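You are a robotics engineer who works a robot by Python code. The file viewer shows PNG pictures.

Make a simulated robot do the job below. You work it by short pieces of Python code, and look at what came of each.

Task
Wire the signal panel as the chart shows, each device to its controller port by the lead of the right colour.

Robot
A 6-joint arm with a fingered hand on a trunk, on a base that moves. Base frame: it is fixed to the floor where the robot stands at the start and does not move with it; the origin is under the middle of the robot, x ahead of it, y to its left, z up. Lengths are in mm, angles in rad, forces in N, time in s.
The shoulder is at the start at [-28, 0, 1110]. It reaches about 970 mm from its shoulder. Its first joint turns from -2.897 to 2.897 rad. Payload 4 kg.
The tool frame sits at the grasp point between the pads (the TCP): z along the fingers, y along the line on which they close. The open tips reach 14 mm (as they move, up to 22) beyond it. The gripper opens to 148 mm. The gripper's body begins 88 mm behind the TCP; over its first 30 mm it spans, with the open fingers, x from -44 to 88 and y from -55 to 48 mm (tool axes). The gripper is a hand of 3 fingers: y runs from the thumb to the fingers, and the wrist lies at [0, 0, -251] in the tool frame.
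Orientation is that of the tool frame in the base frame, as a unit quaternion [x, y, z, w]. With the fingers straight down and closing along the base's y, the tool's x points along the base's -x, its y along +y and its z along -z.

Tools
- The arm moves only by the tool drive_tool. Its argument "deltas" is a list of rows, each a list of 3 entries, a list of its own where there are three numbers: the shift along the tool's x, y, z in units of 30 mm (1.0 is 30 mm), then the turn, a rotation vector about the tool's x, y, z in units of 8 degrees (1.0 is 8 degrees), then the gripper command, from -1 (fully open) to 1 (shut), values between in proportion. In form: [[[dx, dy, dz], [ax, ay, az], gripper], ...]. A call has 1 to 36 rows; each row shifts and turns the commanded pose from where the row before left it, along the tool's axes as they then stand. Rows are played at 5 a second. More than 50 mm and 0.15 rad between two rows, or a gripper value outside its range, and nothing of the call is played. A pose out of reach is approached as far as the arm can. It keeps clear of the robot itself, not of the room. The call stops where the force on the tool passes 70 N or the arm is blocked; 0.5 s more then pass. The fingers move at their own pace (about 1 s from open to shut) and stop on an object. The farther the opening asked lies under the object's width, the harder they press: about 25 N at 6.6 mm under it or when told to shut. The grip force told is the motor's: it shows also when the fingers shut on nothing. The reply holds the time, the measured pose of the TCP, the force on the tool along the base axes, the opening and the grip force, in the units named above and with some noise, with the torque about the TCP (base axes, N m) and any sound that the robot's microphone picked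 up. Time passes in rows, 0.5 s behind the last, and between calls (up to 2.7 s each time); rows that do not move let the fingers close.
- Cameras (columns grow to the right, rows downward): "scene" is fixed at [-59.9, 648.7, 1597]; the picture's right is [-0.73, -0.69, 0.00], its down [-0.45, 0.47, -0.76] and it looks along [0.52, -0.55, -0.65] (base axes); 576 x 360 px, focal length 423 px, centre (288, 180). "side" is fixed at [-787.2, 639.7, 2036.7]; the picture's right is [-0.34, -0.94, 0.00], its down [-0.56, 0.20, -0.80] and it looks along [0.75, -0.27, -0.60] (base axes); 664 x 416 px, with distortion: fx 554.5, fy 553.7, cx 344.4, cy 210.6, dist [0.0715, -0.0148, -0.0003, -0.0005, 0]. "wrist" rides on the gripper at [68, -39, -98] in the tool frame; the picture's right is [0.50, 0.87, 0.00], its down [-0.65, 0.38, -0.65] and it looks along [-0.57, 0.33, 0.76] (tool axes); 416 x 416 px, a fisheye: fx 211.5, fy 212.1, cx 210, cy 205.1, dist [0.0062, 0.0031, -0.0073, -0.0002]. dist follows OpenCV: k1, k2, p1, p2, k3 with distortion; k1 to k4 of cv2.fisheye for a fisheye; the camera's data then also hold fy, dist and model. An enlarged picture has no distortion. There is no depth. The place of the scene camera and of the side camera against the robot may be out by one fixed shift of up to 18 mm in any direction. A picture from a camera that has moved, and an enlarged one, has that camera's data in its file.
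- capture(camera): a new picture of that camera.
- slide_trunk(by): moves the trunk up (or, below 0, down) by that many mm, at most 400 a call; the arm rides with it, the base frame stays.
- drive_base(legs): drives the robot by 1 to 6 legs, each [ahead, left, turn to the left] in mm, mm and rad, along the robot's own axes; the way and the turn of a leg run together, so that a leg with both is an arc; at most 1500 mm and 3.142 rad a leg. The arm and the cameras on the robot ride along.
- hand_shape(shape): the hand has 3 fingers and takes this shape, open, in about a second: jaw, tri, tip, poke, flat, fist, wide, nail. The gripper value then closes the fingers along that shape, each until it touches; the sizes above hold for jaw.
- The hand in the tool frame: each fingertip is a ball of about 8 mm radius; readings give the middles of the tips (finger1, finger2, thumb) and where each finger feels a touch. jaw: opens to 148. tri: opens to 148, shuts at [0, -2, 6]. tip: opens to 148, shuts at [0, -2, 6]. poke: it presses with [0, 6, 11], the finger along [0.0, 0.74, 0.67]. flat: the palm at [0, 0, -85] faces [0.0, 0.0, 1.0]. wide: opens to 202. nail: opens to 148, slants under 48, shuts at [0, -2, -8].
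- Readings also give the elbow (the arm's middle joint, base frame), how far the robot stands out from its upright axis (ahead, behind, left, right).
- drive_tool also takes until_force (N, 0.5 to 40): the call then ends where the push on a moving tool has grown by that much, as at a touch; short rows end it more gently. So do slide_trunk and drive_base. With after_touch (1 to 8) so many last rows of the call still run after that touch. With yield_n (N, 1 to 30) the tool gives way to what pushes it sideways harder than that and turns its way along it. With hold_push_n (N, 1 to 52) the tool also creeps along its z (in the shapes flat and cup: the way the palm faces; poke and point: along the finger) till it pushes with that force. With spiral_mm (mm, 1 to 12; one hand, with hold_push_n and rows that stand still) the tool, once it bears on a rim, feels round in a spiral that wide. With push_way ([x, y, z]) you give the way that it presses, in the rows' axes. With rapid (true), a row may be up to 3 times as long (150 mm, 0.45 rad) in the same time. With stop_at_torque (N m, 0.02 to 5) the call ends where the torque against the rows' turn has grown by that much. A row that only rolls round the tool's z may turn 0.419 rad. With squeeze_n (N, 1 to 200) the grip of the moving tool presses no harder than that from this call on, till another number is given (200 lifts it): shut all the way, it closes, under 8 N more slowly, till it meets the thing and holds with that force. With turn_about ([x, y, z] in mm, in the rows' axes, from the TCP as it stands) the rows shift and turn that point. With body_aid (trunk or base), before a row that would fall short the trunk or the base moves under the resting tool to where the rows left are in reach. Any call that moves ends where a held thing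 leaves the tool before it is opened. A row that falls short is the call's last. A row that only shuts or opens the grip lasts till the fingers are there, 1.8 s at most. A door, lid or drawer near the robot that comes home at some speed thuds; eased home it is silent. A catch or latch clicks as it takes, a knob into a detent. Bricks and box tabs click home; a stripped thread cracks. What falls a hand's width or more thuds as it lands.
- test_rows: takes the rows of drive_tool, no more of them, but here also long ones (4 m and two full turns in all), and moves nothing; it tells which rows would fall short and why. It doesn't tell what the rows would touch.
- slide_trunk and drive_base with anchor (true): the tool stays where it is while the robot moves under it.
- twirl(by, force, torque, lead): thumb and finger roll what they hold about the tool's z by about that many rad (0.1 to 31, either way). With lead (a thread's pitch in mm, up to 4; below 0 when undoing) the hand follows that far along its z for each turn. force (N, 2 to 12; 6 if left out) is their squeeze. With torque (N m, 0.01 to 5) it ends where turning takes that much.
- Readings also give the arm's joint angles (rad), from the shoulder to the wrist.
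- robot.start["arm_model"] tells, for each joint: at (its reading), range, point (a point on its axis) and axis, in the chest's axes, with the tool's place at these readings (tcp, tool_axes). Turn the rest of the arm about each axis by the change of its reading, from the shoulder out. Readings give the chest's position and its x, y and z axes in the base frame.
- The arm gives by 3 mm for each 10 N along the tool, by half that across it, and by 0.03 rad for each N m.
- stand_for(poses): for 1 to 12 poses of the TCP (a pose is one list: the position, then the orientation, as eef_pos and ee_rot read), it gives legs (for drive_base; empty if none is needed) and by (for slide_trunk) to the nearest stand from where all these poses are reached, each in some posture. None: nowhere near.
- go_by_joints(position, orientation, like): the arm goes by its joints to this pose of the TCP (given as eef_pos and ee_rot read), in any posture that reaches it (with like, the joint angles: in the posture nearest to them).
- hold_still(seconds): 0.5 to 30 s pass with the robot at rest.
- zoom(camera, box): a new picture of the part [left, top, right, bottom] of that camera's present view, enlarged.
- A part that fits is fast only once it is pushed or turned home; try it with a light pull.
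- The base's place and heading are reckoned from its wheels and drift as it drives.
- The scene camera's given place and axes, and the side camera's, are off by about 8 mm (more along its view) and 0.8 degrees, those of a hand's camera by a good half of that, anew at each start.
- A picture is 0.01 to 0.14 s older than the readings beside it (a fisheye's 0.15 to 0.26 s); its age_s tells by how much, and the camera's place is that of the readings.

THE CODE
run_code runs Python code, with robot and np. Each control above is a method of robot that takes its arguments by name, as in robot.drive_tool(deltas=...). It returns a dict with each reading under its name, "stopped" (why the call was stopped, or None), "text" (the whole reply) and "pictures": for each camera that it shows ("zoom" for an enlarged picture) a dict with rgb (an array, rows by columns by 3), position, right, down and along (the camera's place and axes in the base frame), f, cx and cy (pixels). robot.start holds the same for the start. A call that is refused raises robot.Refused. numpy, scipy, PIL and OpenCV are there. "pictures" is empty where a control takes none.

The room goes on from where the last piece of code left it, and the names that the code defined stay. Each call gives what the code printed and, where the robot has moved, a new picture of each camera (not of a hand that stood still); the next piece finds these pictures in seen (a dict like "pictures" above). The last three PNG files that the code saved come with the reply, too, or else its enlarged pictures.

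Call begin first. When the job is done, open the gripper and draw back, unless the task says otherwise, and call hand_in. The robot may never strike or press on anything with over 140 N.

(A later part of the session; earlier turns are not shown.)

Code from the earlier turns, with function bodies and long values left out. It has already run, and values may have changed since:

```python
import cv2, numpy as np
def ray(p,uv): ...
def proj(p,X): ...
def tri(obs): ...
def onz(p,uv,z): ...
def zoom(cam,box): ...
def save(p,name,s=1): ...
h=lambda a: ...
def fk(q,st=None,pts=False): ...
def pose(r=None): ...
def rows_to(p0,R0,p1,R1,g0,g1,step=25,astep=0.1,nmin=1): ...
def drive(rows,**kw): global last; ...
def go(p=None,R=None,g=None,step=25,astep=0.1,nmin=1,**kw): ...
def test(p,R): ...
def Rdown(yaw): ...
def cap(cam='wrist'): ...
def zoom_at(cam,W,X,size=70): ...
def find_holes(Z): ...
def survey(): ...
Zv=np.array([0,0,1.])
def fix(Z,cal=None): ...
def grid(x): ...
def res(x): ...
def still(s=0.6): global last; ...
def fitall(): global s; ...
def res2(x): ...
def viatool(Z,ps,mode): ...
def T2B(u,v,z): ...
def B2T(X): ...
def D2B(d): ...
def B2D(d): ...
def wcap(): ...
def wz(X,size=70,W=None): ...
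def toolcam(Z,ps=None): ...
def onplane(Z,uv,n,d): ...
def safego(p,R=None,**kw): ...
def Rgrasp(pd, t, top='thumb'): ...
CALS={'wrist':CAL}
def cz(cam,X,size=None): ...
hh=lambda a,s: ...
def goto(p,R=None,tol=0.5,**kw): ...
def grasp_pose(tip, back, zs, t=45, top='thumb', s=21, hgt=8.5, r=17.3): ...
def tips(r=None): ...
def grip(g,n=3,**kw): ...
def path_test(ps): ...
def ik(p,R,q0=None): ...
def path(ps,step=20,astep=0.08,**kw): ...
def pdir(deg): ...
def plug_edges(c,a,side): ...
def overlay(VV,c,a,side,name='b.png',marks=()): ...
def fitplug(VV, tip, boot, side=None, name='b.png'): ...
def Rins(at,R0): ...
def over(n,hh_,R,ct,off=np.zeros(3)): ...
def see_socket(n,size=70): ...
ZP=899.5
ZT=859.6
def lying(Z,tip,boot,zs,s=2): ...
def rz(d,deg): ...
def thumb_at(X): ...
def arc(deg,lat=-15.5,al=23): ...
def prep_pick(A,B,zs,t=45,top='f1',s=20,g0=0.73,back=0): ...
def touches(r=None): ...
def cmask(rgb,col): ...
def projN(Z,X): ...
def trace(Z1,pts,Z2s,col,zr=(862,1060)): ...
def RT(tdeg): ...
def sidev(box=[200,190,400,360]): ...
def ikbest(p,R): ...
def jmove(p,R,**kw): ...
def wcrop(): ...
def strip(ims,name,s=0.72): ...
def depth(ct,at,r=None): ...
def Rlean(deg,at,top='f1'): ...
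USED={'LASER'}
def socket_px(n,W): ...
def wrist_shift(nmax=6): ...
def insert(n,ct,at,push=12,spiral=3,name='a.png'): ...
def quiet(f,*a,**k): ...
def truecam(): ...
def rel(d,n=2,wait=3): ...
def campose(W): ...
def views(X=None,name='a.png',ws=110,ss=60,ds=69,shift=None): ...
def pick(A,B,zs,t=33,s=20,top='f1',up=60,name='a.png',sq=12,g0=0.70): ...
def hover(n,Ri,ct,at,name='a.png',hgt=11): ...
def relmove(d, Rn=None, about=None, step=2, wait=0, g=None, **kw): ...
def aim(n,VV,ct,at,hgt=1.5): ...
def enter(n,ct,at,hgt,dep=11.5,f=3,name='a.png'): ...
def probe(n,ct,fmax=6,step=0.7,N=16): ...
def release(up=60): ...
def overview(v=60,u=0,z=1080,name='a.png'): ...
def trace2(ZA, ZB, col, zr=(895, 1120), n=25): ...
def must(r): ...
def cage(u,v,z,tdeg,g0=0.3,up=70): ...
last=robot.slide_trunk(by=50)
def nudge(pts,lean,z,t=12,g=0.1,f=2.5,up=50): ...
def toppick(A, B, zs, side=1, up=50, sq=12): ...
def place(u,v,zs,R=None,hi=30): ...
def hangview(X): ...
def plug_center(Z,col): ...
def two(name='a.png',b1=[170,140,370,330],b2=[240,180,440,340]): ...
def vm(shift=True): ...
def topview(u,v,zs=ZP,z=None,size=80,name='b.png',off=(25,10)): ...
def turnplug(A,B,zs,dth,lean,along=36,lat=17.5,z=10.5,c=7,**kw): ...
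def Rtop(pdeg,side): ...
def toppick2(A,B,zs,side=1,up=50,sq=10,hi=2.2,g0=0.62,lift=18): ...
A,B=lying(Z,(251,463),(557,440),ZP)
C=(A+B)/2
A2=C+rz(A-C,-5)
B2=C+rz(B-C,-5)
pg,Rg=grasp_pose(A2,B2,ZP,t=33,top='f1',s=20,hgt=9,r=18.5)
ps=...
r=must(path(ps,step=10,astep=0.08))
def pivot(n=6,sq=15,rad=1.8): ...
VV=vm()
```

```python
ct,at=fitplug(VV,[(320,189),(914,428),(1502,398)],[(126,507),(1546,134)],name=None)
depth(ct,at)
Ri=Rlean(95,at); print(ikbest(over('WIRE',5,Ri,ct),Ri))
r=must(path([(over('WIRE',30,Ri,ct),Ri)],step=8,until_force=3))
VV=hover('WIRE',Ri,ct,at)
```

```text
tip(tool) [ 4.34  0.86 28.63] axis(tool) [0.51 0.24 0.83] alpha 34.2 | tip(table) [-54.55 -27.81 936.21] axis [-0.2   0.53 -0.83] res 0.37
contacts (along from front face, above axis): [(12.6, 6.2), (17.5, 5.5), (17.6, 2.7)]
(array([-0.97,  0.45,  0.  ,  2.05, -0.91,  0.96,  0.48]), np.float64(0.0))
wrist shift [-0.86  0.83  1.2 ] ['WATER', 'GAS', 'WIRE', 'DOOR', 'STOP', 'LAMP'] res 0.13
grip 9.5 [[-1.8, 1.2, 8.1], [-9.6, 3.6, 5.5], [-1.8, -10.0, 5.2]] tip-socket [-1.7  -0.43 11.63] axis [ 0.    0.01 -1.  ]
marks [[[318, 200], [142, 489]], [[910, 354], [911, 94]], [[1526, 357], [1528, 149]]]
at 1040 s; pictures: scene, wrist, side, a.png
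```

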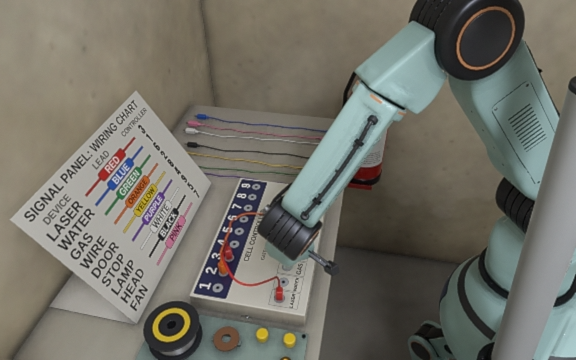

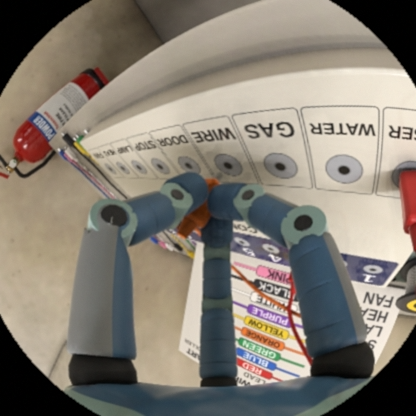

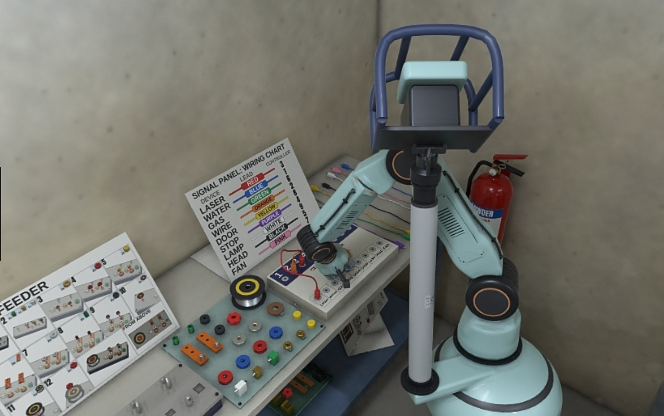

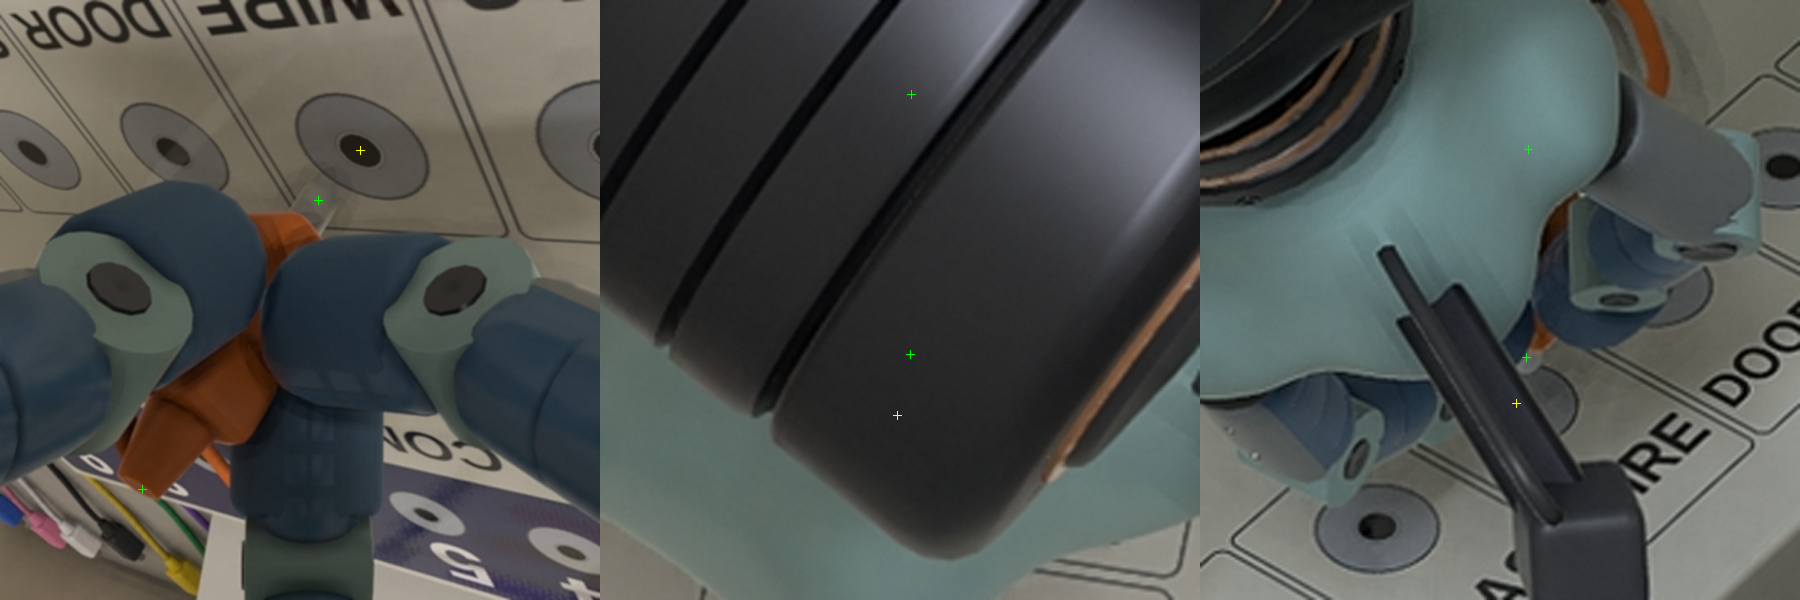

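```python
quiet(grip,1.0,2,squeeze_n=16)
hg=aim('WIRE',VV,ct,at)
VV=enter('WIRE',ct,at,hg)
```

```text
wrist shift [-0.42  0.66 -0.08] ['WATER', 'GAS', 'WIRE', 'DOOR', 'STOP', 'LAMP'] res 0.45
tip-socket [-0.47 -0.24  3.64]
STOPPED: stopped in row 9: the force on the tool changed by as much as was asked; the commanded pose now lies on the row's line, as far along as the tool got
wrist shift [-1.49 -0.45  0.19] ['WATER', 'GAS', 'STOP', '5'] res 0.51
tip-socket [0.08 0.38 0.15] force [-0.05  0.93 -0.11] None None 11.9 [[-2.3, 3.3, 8.9], [-8.1, 3.4, 5.3], [-1.7, -10.0, 6.0]]
at 1046 s; pictures: scene, wrist, side, a.png
```

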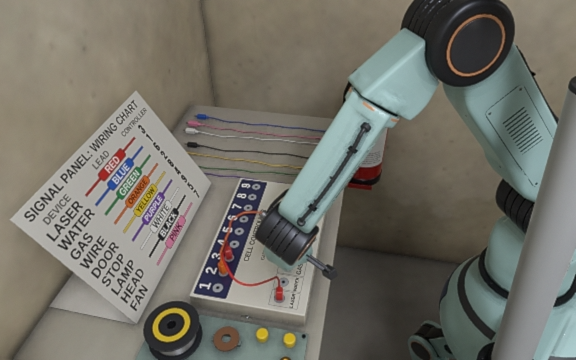

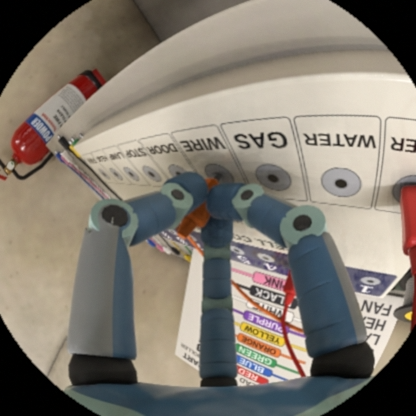

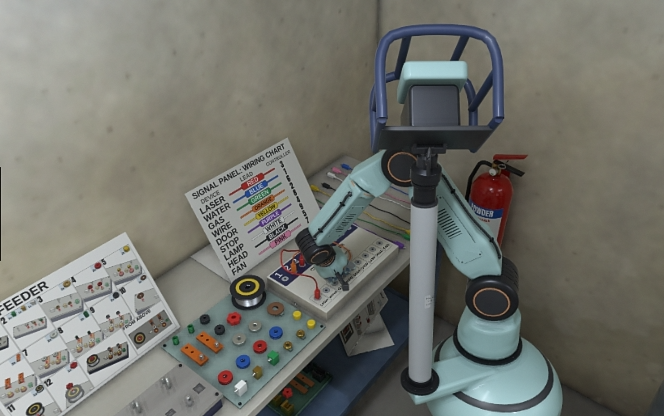

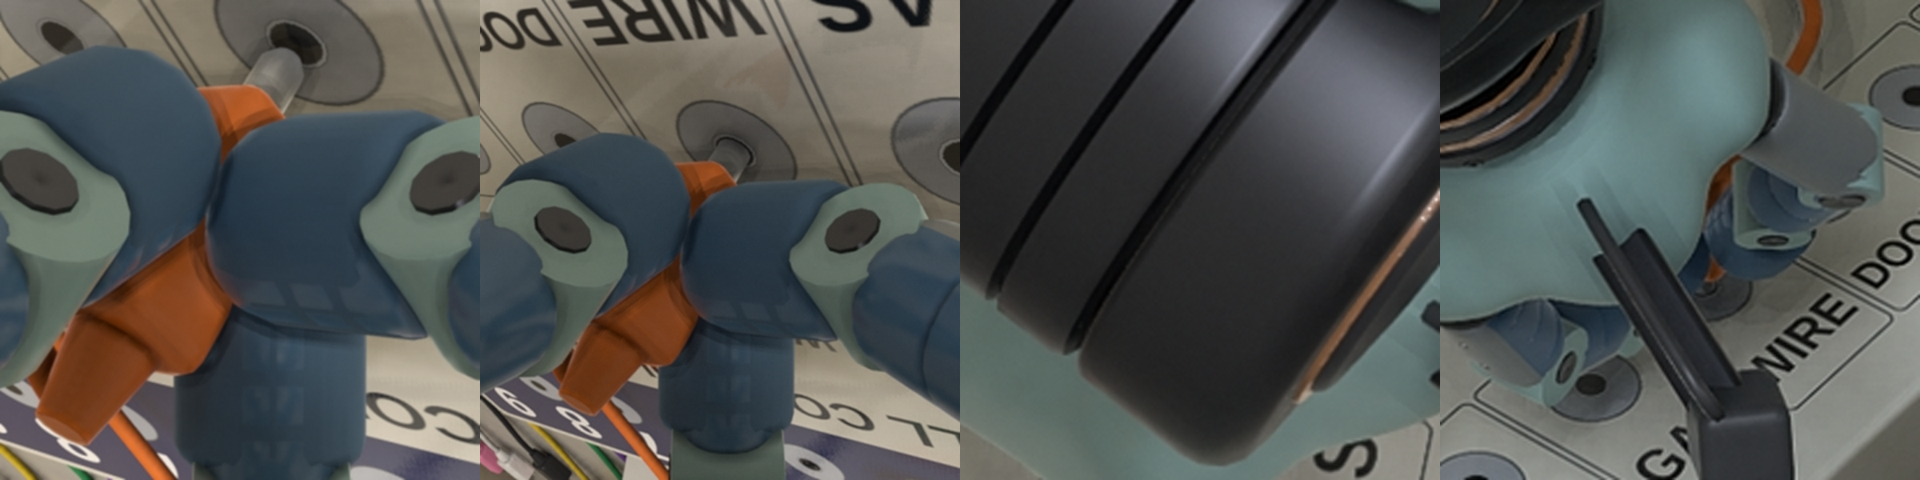

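```python
probe('WIRE',ct,fmax=14,N=24)
save(wcrop(),'a.png',1.5)
```

```text
0 -0.3 [-0.35  2.02  2.09] None 16.0 [[-1.4, 0.9, 9.4], [-9.2, 3.7, 5.3], [-2.7, -10.1, 5.4]]
1 -0.5 [-0.23  1.62  2.73] None 16.2 [[-1.3, 0.1, 10.5], [-9.5, 3.0, 4.8], [-1.5, -10.5, 4.6]]
2 -0.2 [-1.6   2.23  3.94] None 16.8 [[-1.7, -1.1, 10.1], [-8.9, 2.7, 4.8], [-2.3, -9.9, 5.8]]
3 -0.5 [-0.79  2.21  4.89] None 16.3 [[-1.7, -0.2, 9.4], [-9.2, 2.2, 5.1], [-1.9, -10.2, 5.4]]
4 -0.6 [-0.42  2.52  5.33] None 16.1 [[-0.8, -1.3, 9.8], [-9.3, 2.7, 4.4], [-2.5, -9.2, 4.8]]
5 -1.3 [-0.43  2.58  5.6 ] None 16.0 [[-0.8, -0.4, 10.1], [-8.8, 1.9, 5.0], [-2.2, -10.5, 4.9]]
6 -2.5 [-0.6   2.46  6.87] None 15.7 [[-1.1, -0.9, 9.5], [-9.1, 2.5, 5.1], [-2.6, -9.9, 5.6]]
7 -2.9 [-0.34  2.76  7.75] None 16.7 [[-1.8, -1.2, 9.1], [-8.6, 2.5, 4.6], [-1.7, -10.1, 5.3]]
8 -3.0 [-0.7   2.5   7.85] None 16.0 [[-1.7, -0.4, 8.8], [-8.5, 1.3, 5.1], [-2.2, -9.9, 4.7]]
9 -2.4 [-0.32  2.72  9.19] None 16.7 [[-2.1, 0.0, 9.2], [-9.4, 1.8, 5.1], [-1.5, -9.6, 5.1]]
10 -2.9 [-0.46  2.87 10.37] None 16.4 [[-2.4, -0.1, 9.2], [-9.8, 1.2, 4.9], [-1.7, -9.7, 5.2]]
11 -2.9 [-0.67  2.43 10.5 ] None 16.0 [[-1.9, -0.3, 9.2], [-9.2, 2.0, 5.2], [-1.7, -10.7, 5.3]]
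12 -5.4 [-0.8   2.84  8.82] None 16.1 [[-1.6, 0.0, 8.9], [-8.8, 2.1, 4.6], [-2.2, -10.8, 5.2]]
13 -6.5 [-0.87  2.    8.59] None 16.3 [[-2.3, 0.1, 8.9], [-8.3, 2.3, 5.7], [-2.0, -10.4, 6.0]]
14 -7.3 [-0.43  2.23  9.05] snap 16.4 [[-1.8, -0.2, 9.4], [-9.6, 2.0, 5.1], [-1.6, -10.6, 5.2]]
at 1065 s; pictures: scene, wrist, side, a.png
```

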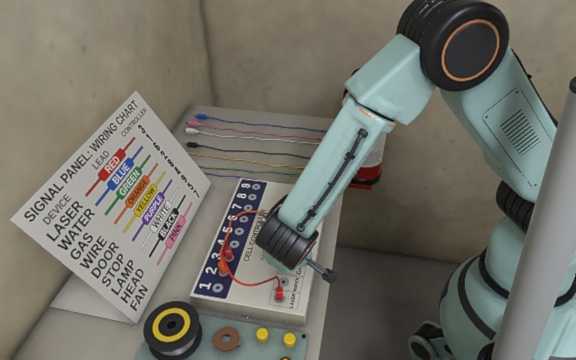

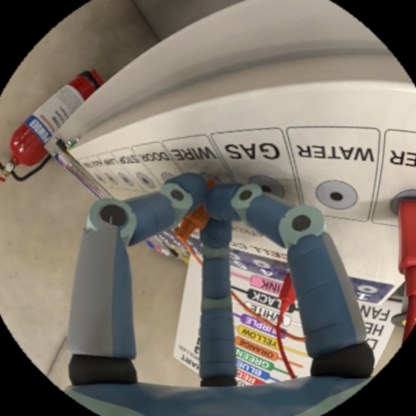

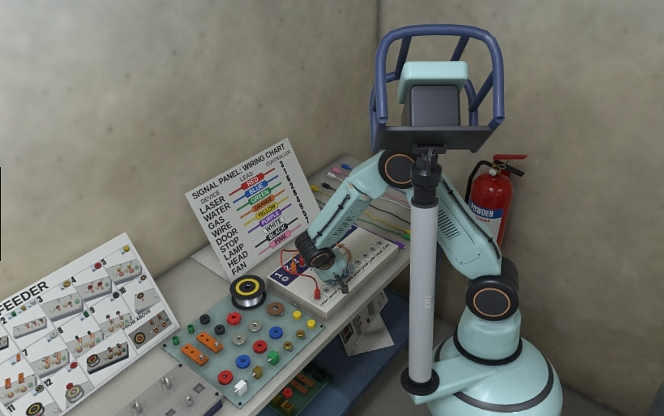

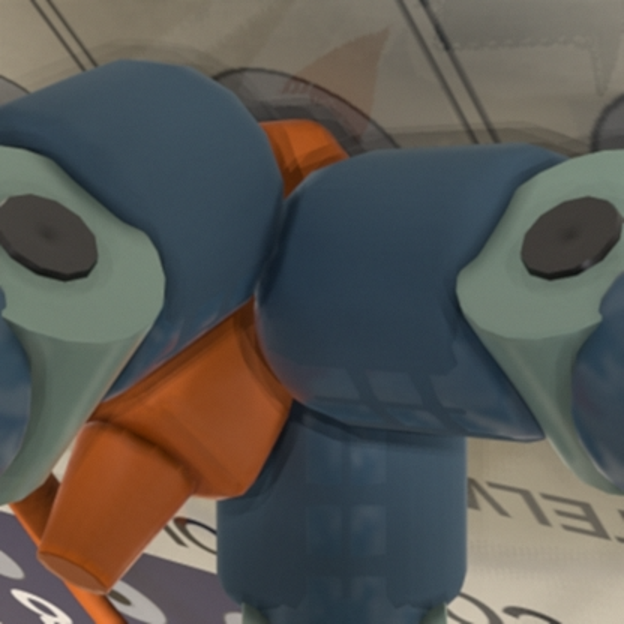

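```python
USED.add('WIRE')
release()
p,R=pose()
r=path([(p+D2B([-5,5,60]),Rgrasp(pdir(95),-12,'f1')),(T2B(-60,40,1130),Rgrasp(pdir(95),0,'f1'))],step=8,until_force=2.5)
print(r.get('heard'),r.get('touch'))
if not r['stopped']: OZ,OD=overview(v=20,u=0,z=1130)
```

```text
eased [-1.79, 1.12, 2.9] None
0.0 [[12.5, 7.2, 3.9], [-16.1, 8.3, 6.3], [0.4, -18.8, 4.1]] [[18.9, 6.0, 9.0], None, None] [-0.06, -0.21, 2.35] None
[[25.8, 13.8, 11.9], None, None] None
None None
None None
at 1084 s; pictures: scene, wrist, side, a.png
```

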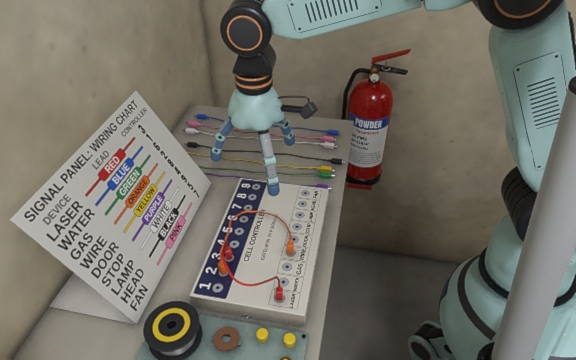

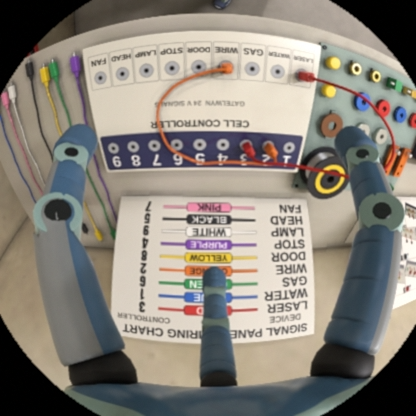

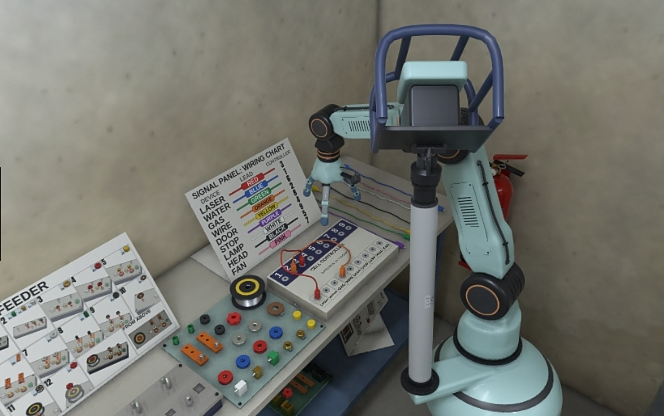

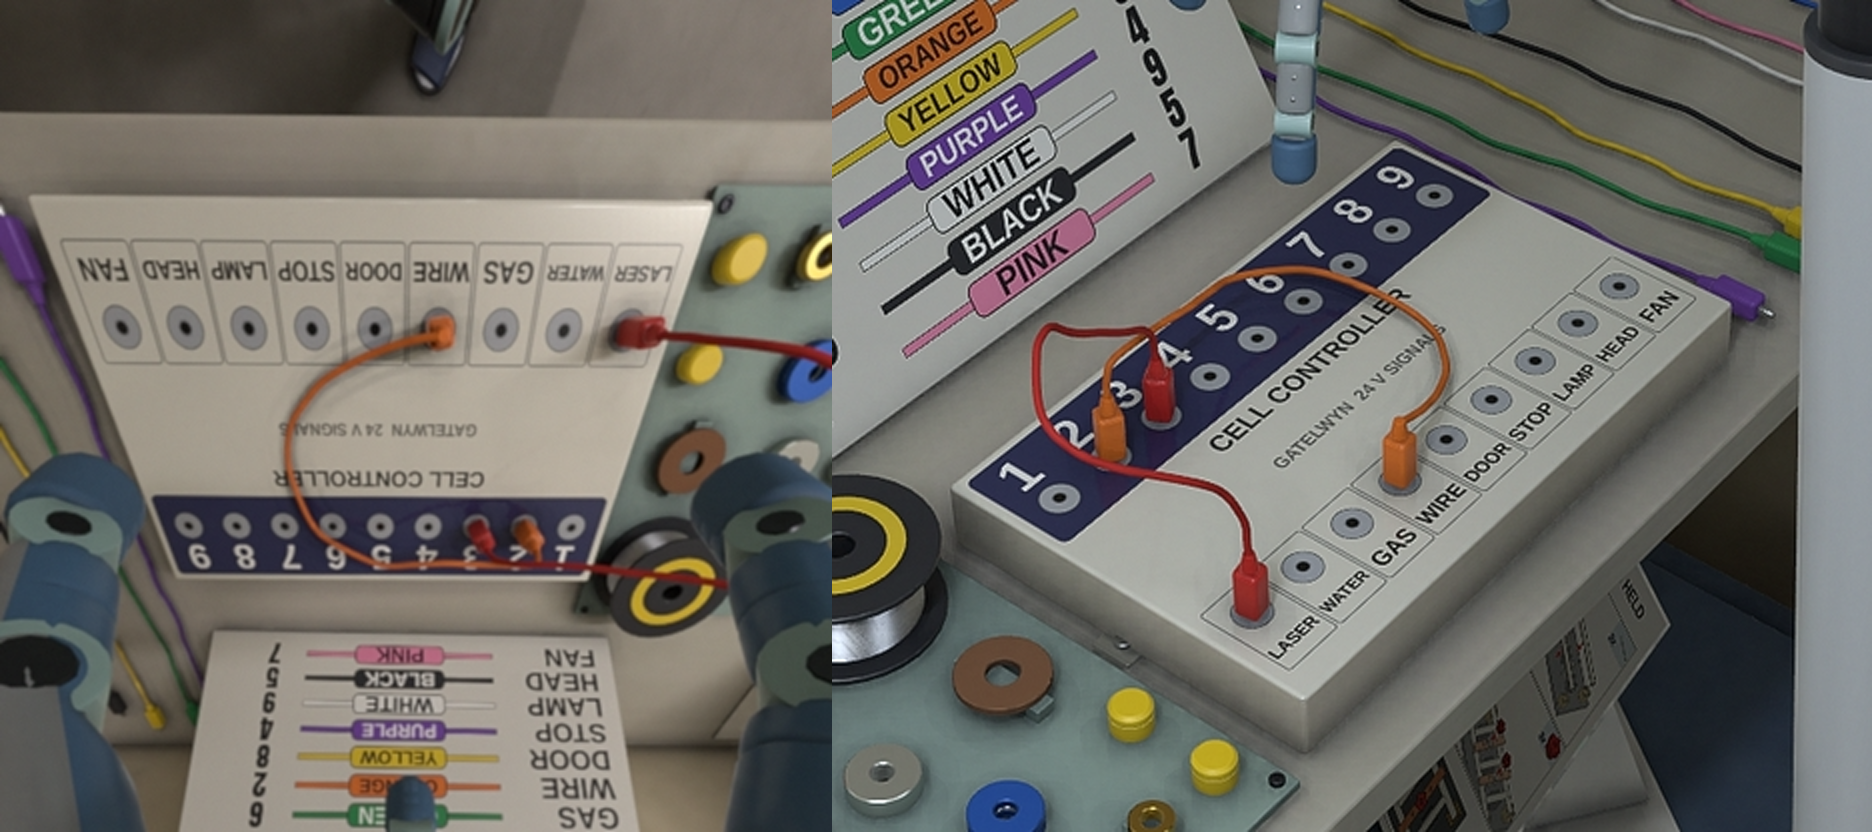

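```python
Za=fix(zoom('scene',[200,190,320,310]),CALS['scene']); Zb=fix(zoom('side',[270,220,370,310]),CALS['side'])
X=trace2(Zb,[Za],'orange',n=45)
must(jmove(T2B(-50,-250,1120),Rdown(92.5),astep=0.12))
Z=topview(-98,-440,ZT,size=150,off=(30,20))
print(last['joint angles'])
```

```text
[347.  93.] [ 67.96 -31.01 923.5 ] -2.2
[398. 100.] [ 30.84 -40.38 930.5 ] -0.2
[301. 101.] [ 77.99   4.95 935.  ] -2.0
[439. 123.] [ 16.2  -66.78 900.  ] -2.0
[263. 127.] [ 66.97  55.26 952.  ] -2.3
[225. 152.] [ 63.22  95.96 960.5 ] -2.5
[469. 158.] [-24.68 -47.28 904.  ] -1.9
[453. 201.] [-56.64  11.69 925.5 ] -2.0
[208. 207.] [ 66.21 111.71 922.5 ] -6.4
[434. 242.] [-62.55  39.06 913.  ] -9.1
[0.25, 0.634, 0.0, 1.232, 0.045, 1.136, -1.874]
at 1092 s; pictures: scene, wrist, side, b.png
```

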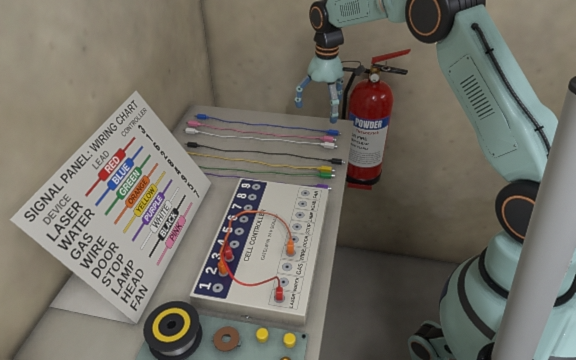

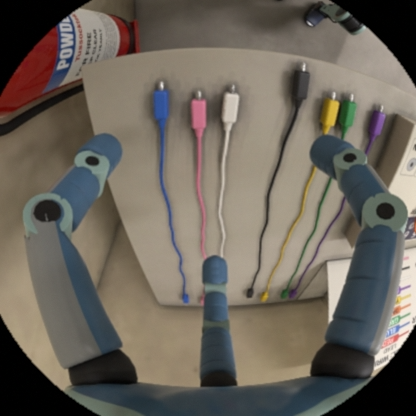

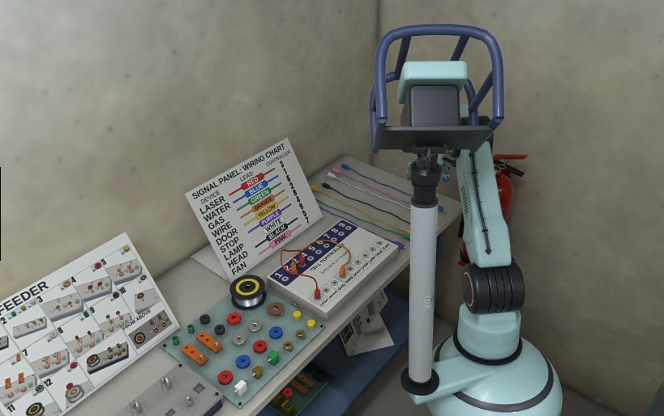

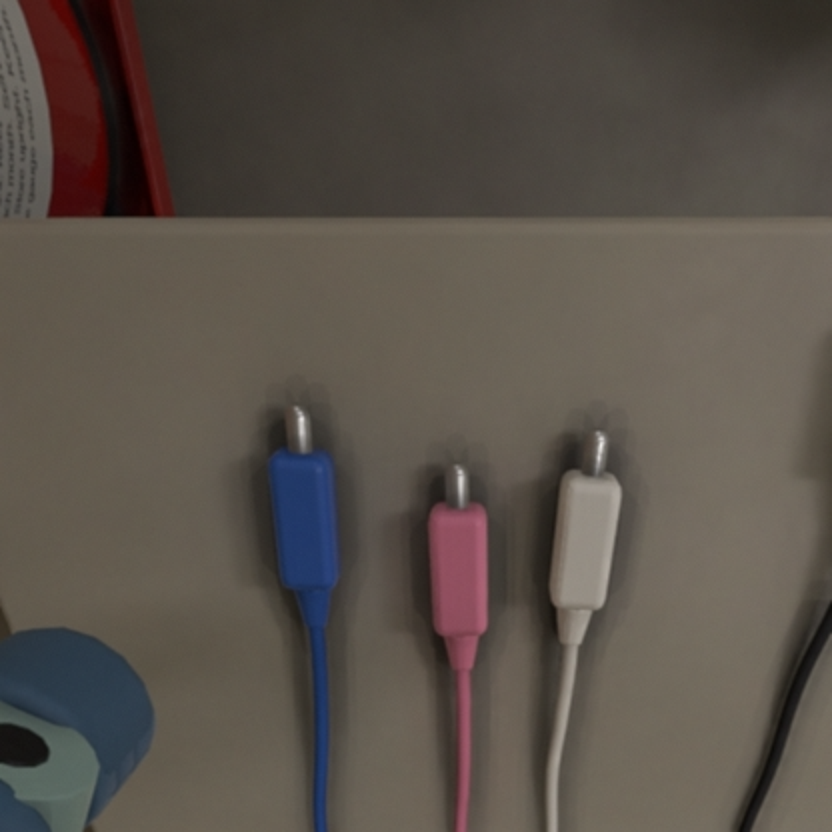

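```python
A,B=lying(Z,(298,405),(317,625),ZT)
lying(Z,(457,464),(462,668),ZT); lying(Z,(598,430),(571,643),ZT)
for sd in (1,-1): print(sd,ikbest((A+B)/2+Zv*8,Rtop(182,sd)),ikbest(T2B(-62,-367,ZT+15),Rtop(170,sd)))
pg,Rg=grasp_pose(A,B,ZT,t=33,top='f1',s=20,hgt=9,r=18.5); print(ikbest(pg,Rg))
```

```text
tip [-122.72 -471.39  866.4 ] boot [ -73.66 -474.84  866.4 ] len 49.2 dir 176.0
tip [-111.02 -435.98  866.4 ] boot [ -61.73 -436.57  866.4 ] len 49.3 dir 179.3
tip [-117.77 -403.23  866.4 ] boot [ -68.56 -406.71  866.4 ] len 49.3 dir 176.0
1 (array([ 0.33,  0.84,  0.  ,  1.2 ,  0.06,  0.97, -2.53]), np.float64(0.0)) (array([ 0.17,  0.7 ,  0.  ,  1.47,  0.03,  0.83, -2.15]), np.float64(0.0))
-1 (array([0.33, 0.84, 0.  , 1.2 , 0.06, 0.97, 0.61]), np.float64(0.0)) (array([0.17, 0.7 , 0.  , 1.47, 0.03, 0.83, 0.99]), np.float64(0.0))
(array([ 0.19,  1.33,  0.  ,  0.25, -0.34,  1.83, -2.81]), np.float64(9.1))
at 1092 s; pictures: none, as the robot has not moved
```

```python
Rt=toppick2(A+D2B([0,-0.7,0]),B+D2B([0,-0.7,0]),ZT,side=-1,hi=0.6,g0=0.64,lift=28,sq=11)
if last['grip_width']>8:
    place(-72,-376,ZT,R=Rtop(172,-1))
    Z=topview(-72,-376,ZT,size=120,off=(30,15),name='c.png')
```

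```text
ik [0.34 0.85 0.   1.17 0.06 0.98 0.71] 0.0
STOPPED: stopped in row 11: the force on the tool changed by as much as was asked; the commanded pose now lies on the row's line, as far along as the tool got
down [ 9.95 10.08  9.78] []
[10.25 10.38 10.08]
7.6 [[8.0, 7.4, 3.8], [-8.9, 6.4, 4.1], [0.7, -18.3, 5.0]] [[8.0, 0.1, 6.2], [-9.0, 2.2, 4.4], [-0.3, -12.5, 5.9]]
8.0 [[8.0, 7.4, 3.8], [-8.9, 6.4, 4.1], [0.7, -18.3, 5.0]] [[7.6, 0.8, 6.8], [-8.5, 1.9, 3.8], [0.0, -12.0, 5.7]]
STOPPED: stopped in row 14: the force on the tool changed by as much as was asked; the commanded pose now lies on the row's line, as far along as the tool got
[11.8  11.63  9.6 ] [array([ -66.9, -386.7,  868.6]), array([ -83. , -384.6,  871.4]), array([ -72. , -371.8,  869.4])]
at 1125 s; pictures: scene, wrist, side, b.png, c.png
```

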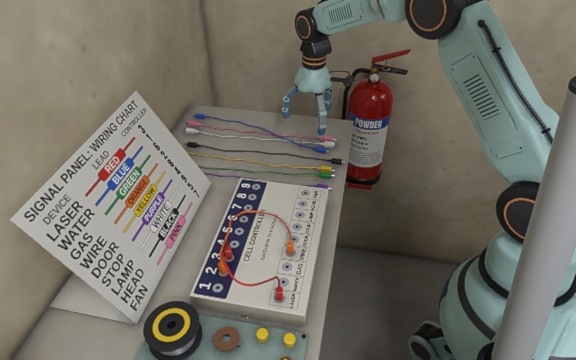

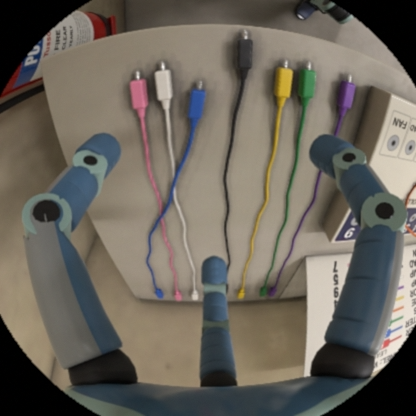

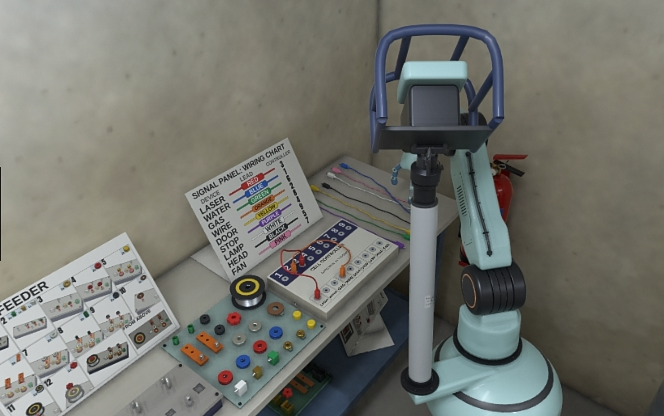

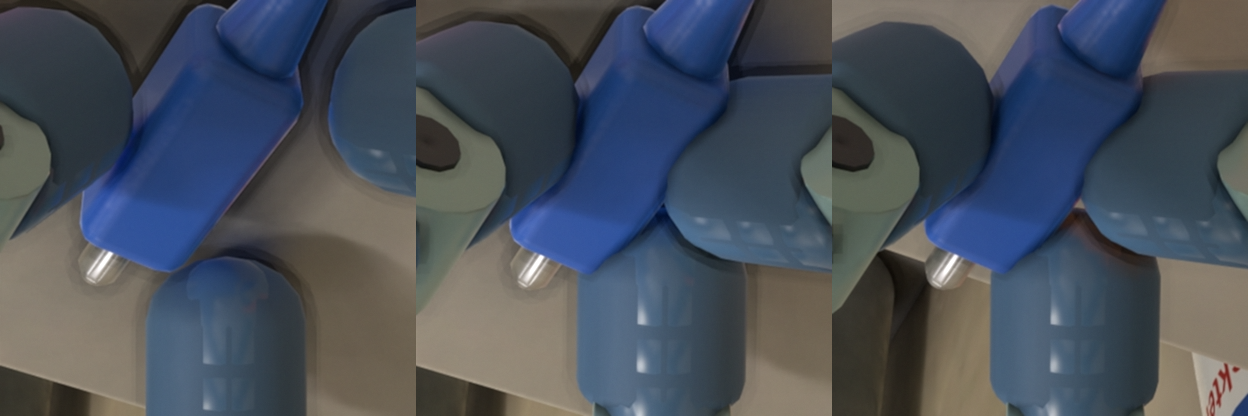

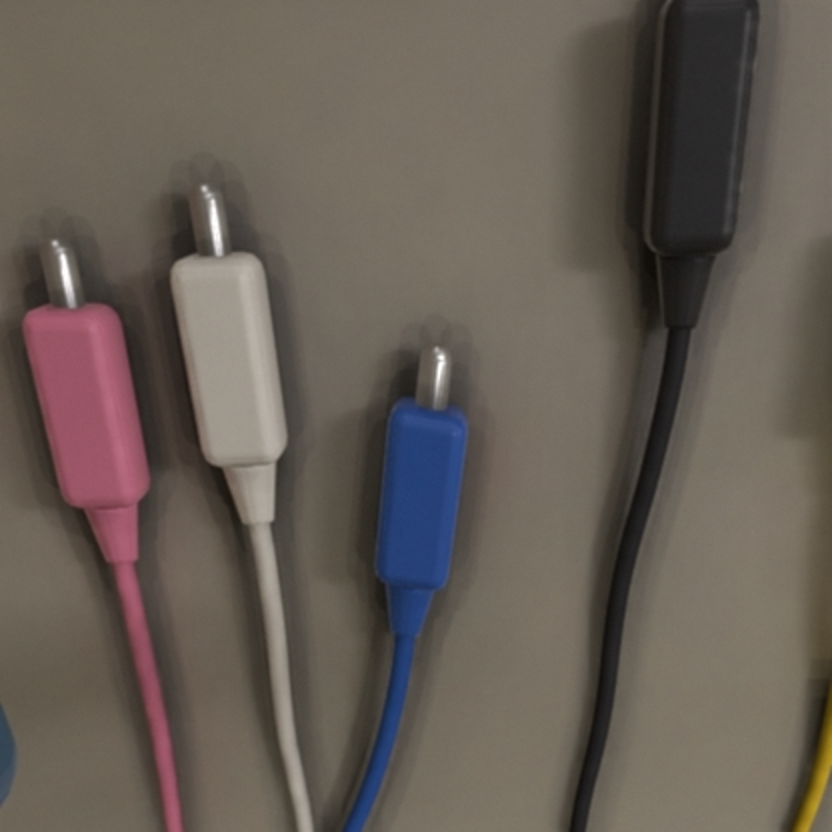

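```python
A,B=lying(Z,(437,346),(404,634),ZT)
pick(A,B,ZT,t=33,s=20,sq=11)
print(last['joint angles'])
def G(pd,t): return Rgrasp(pdir(pd),t,'f1')
ps=[(T2B(-55,-420,950),G(168,18)),(T2B(-20,-455,1080),G(160,0)),(T2B(0,-455,1200),G(150,-15)),(T2B(-20,-440,1315),G(135,-28))]
print(path_test(ps))
for p_,R_ in ps: print(ikbest(p_,R_))
```

```text
tip [ -95.99 -374.57  866.4 ] boot [ -47.13 -382.93  866.4 ] len 49.6 dir 170.3
ik [ 0.08  1.12  0.    0.7  -0.25  1.69 -2.54] 0.0
STOPPED: stopped in row 11: the force on the tool changed by as much as was asked; the commanded pose now lies on the row's line, as far along as the tool got
down [26.41 10.42 10.07] [None, None, array([ -70.2, -396. ,  860.6])] [0.2, 1.1, 0.9]
pinch 4.8 [np.float64(13.1), np.float64(11.0), np.float64(12.0)]
held 11.3 [[10.6, 6.5, 6.1], [-11.2, 9.3, 6.1], [-0.4, -12.9, 5.8]] [[7.8, 6.5, 14.8], [-8.5, 3.3, 6.4], [-3.6, -7.6, 6.4]]
[0.084, 1.094, 0.0, 0.684, -0.25, 1.731, -2.552]
every row is in reach
fingertips at the last pose, as now bent (base frame): [[615.0, -134.0, 1303.0], [633.0, -124.0, 1312.0], [628.0, -149.0, 1312.0]]
(array([ 0.17,  0.94,  0.  ,  0.78, -0.13,  1.55, -2.6 ]), np.float64(0.0))
(array([ 0.24,  0.82,  0.  ,  0.62,  0.03,  1.56, -2.55]), np.float64(0.0))
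(array([ 0.25,  0.64,  0.  ,  0.63,  0.11,  1.48, -2.38]), np.float64(0.0))
(array([ 0.23,  0.38,  0.  ,  0.81,  0.04,  1.32, -2.1 ]), np.float64(0.0))
at 1139 s; pictures: scene, wrist, side, a.png
```

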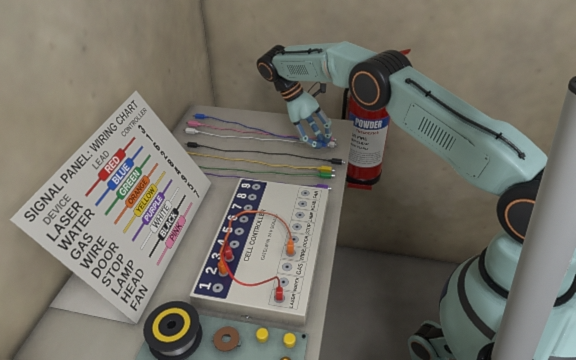

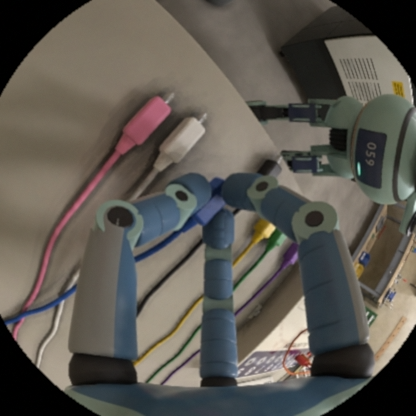

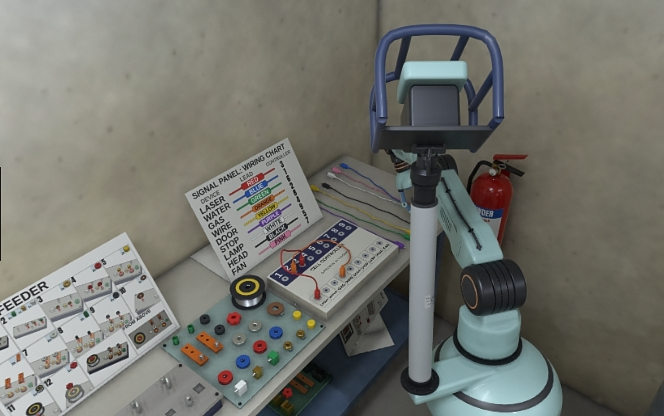

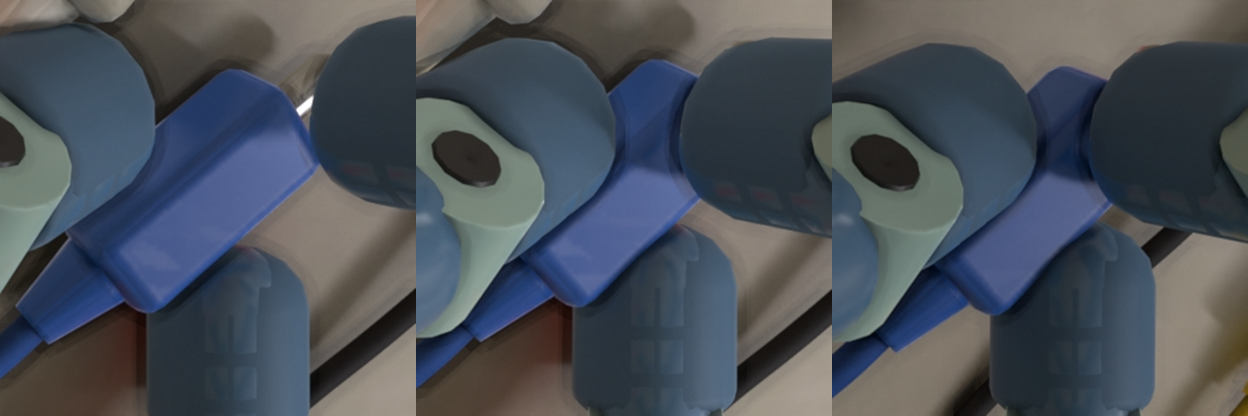

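```python
r=must(path(ps,step=14)); print(r['grasp_force'],r['fingertips'],r.get('touch'))
r=must(path([(T2B(-20,-400,1328),G(120,-20))],step=10)); still(1.5)
a=zoom('scene',[170,0,380,200])['rgb']; save(a,'a.png',2)
```

```text
11.0 [[10.6, 6.5, 6.1], [-11.2, 9.3, 6.1], [-0.4, -12.9, 5.8]] [[7.9, 5.3, 13.9], [-9.7, 4.0, 6.1], [-3.2, -8.2, 6.1]]
at 1151 s; pictures: scene, wrist, side, a.png
```

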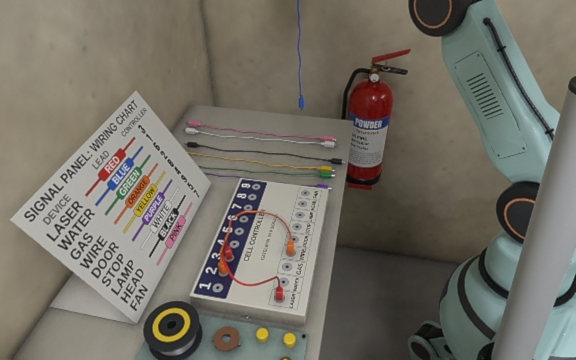

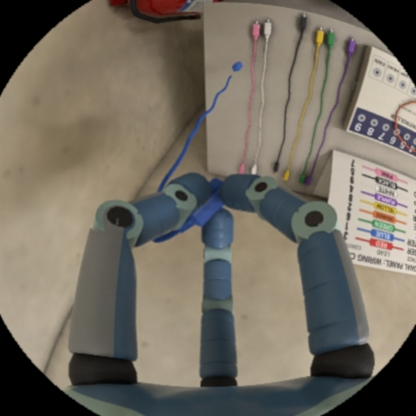

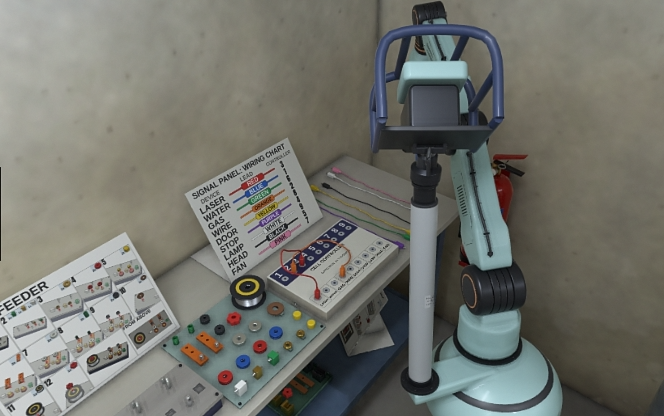

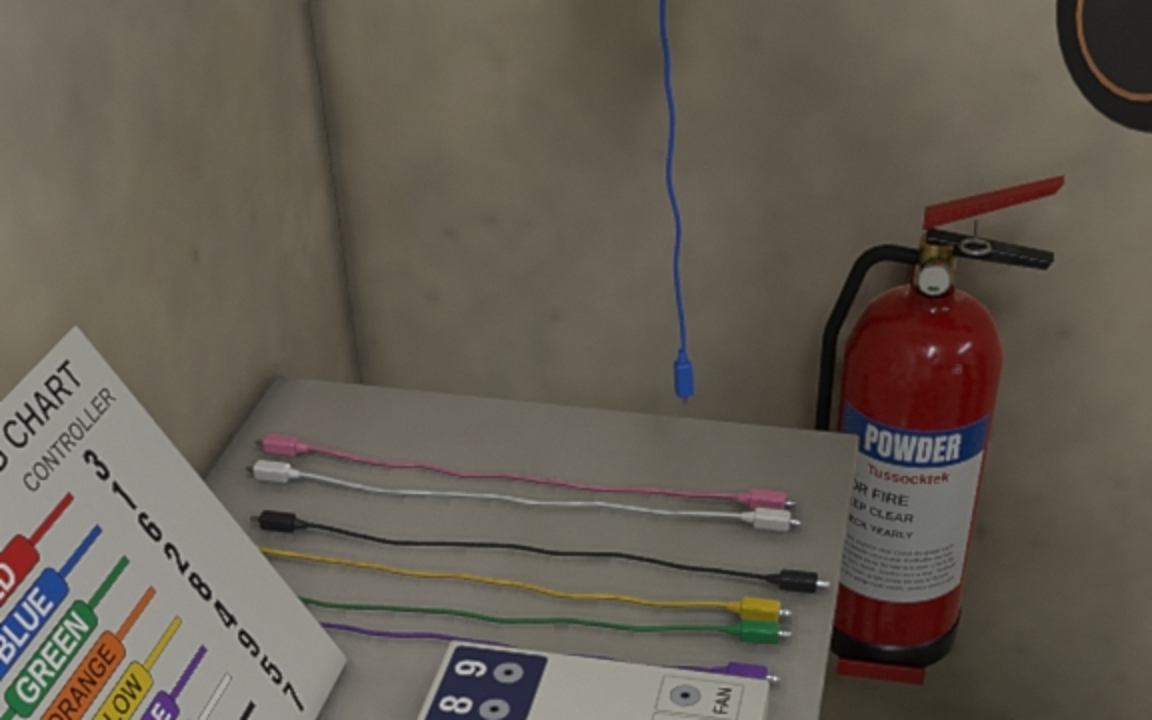

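```python
Rv=G(90,0)
r=must(path([(T2B(-20,-250,1328),G(105,-10)),(T2B(-15,-95,1328),Rv)],step=10)); still(2.5)
print(last['grasp_force'],last['fingertips'])
def hangpos(col,X):
    o=hangview(X); Xc,res=tri([(Z,plug_center(Z,col)) for Z in o]); print(B2T(Xc),res); return Xc
Xc=hangpos('blue',T2B(-15,-156,955))
```

```text
11.2 [[8.9, 5.0, 5.6], [-12.2, 8.1, 5.1], [-0.4, -12.9, 5.8]]
[ -13.95 -161.88  942.6 ] [0.66, 0.66]
at 1164 s; pictures: scene, wrist, side, a.png
```

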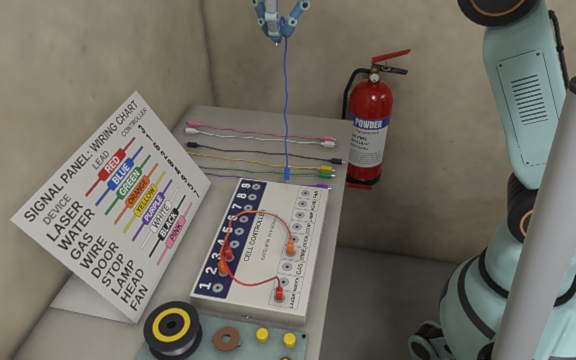

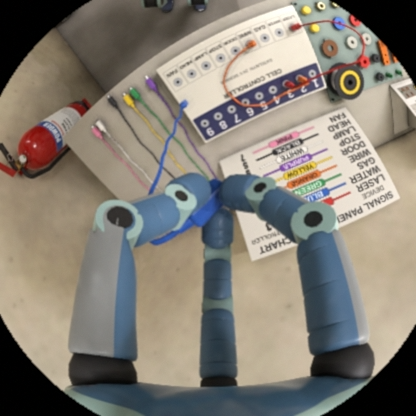

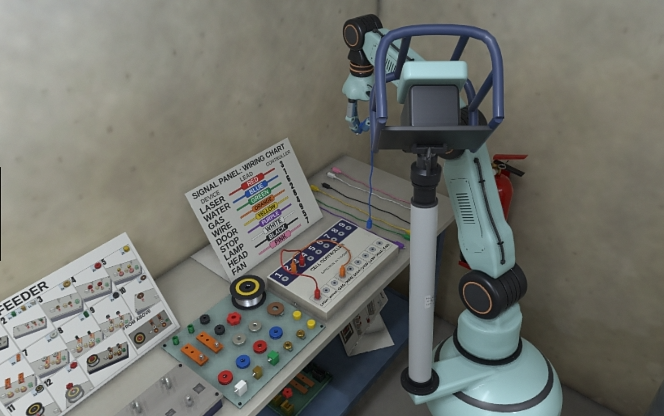

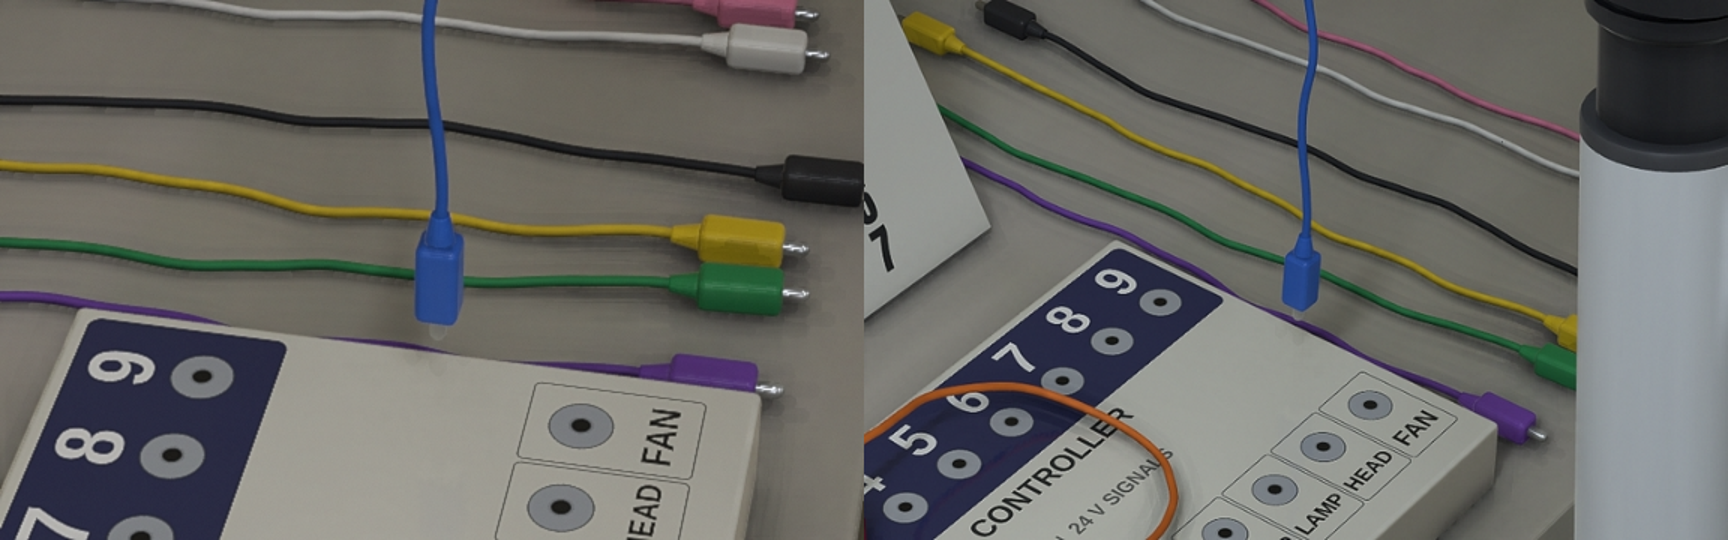

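```python
r=path([(T2B(-15,-93,1311),Rv)],step=8)
r=path([(T2B(-15,-58,1298),Rv),(T2B(-15,-18,1274),Rv),(T2B(-15,32,1258),Rv),(T2B(-12,70,1240),Rv),(T2B(-10,120,1215),Rv),(T2B(-5,125,1150),Rv)],step=9)
r=must(path([(T2B(0,120,1060),Rv),(T2B(0,112,1010),Rv)],step=10,until_force=3))
print(r['grasp_force'],r.get('touch'),r.get('heard'))
two()
```

```text
11.2 [[7.3, 4.0, 13.8], [-10.7, 4.0, 6.6], [-3.5, -7.6, 5.6]] None
at 1180 s; pictures: scene, wrist, side, a.png
```

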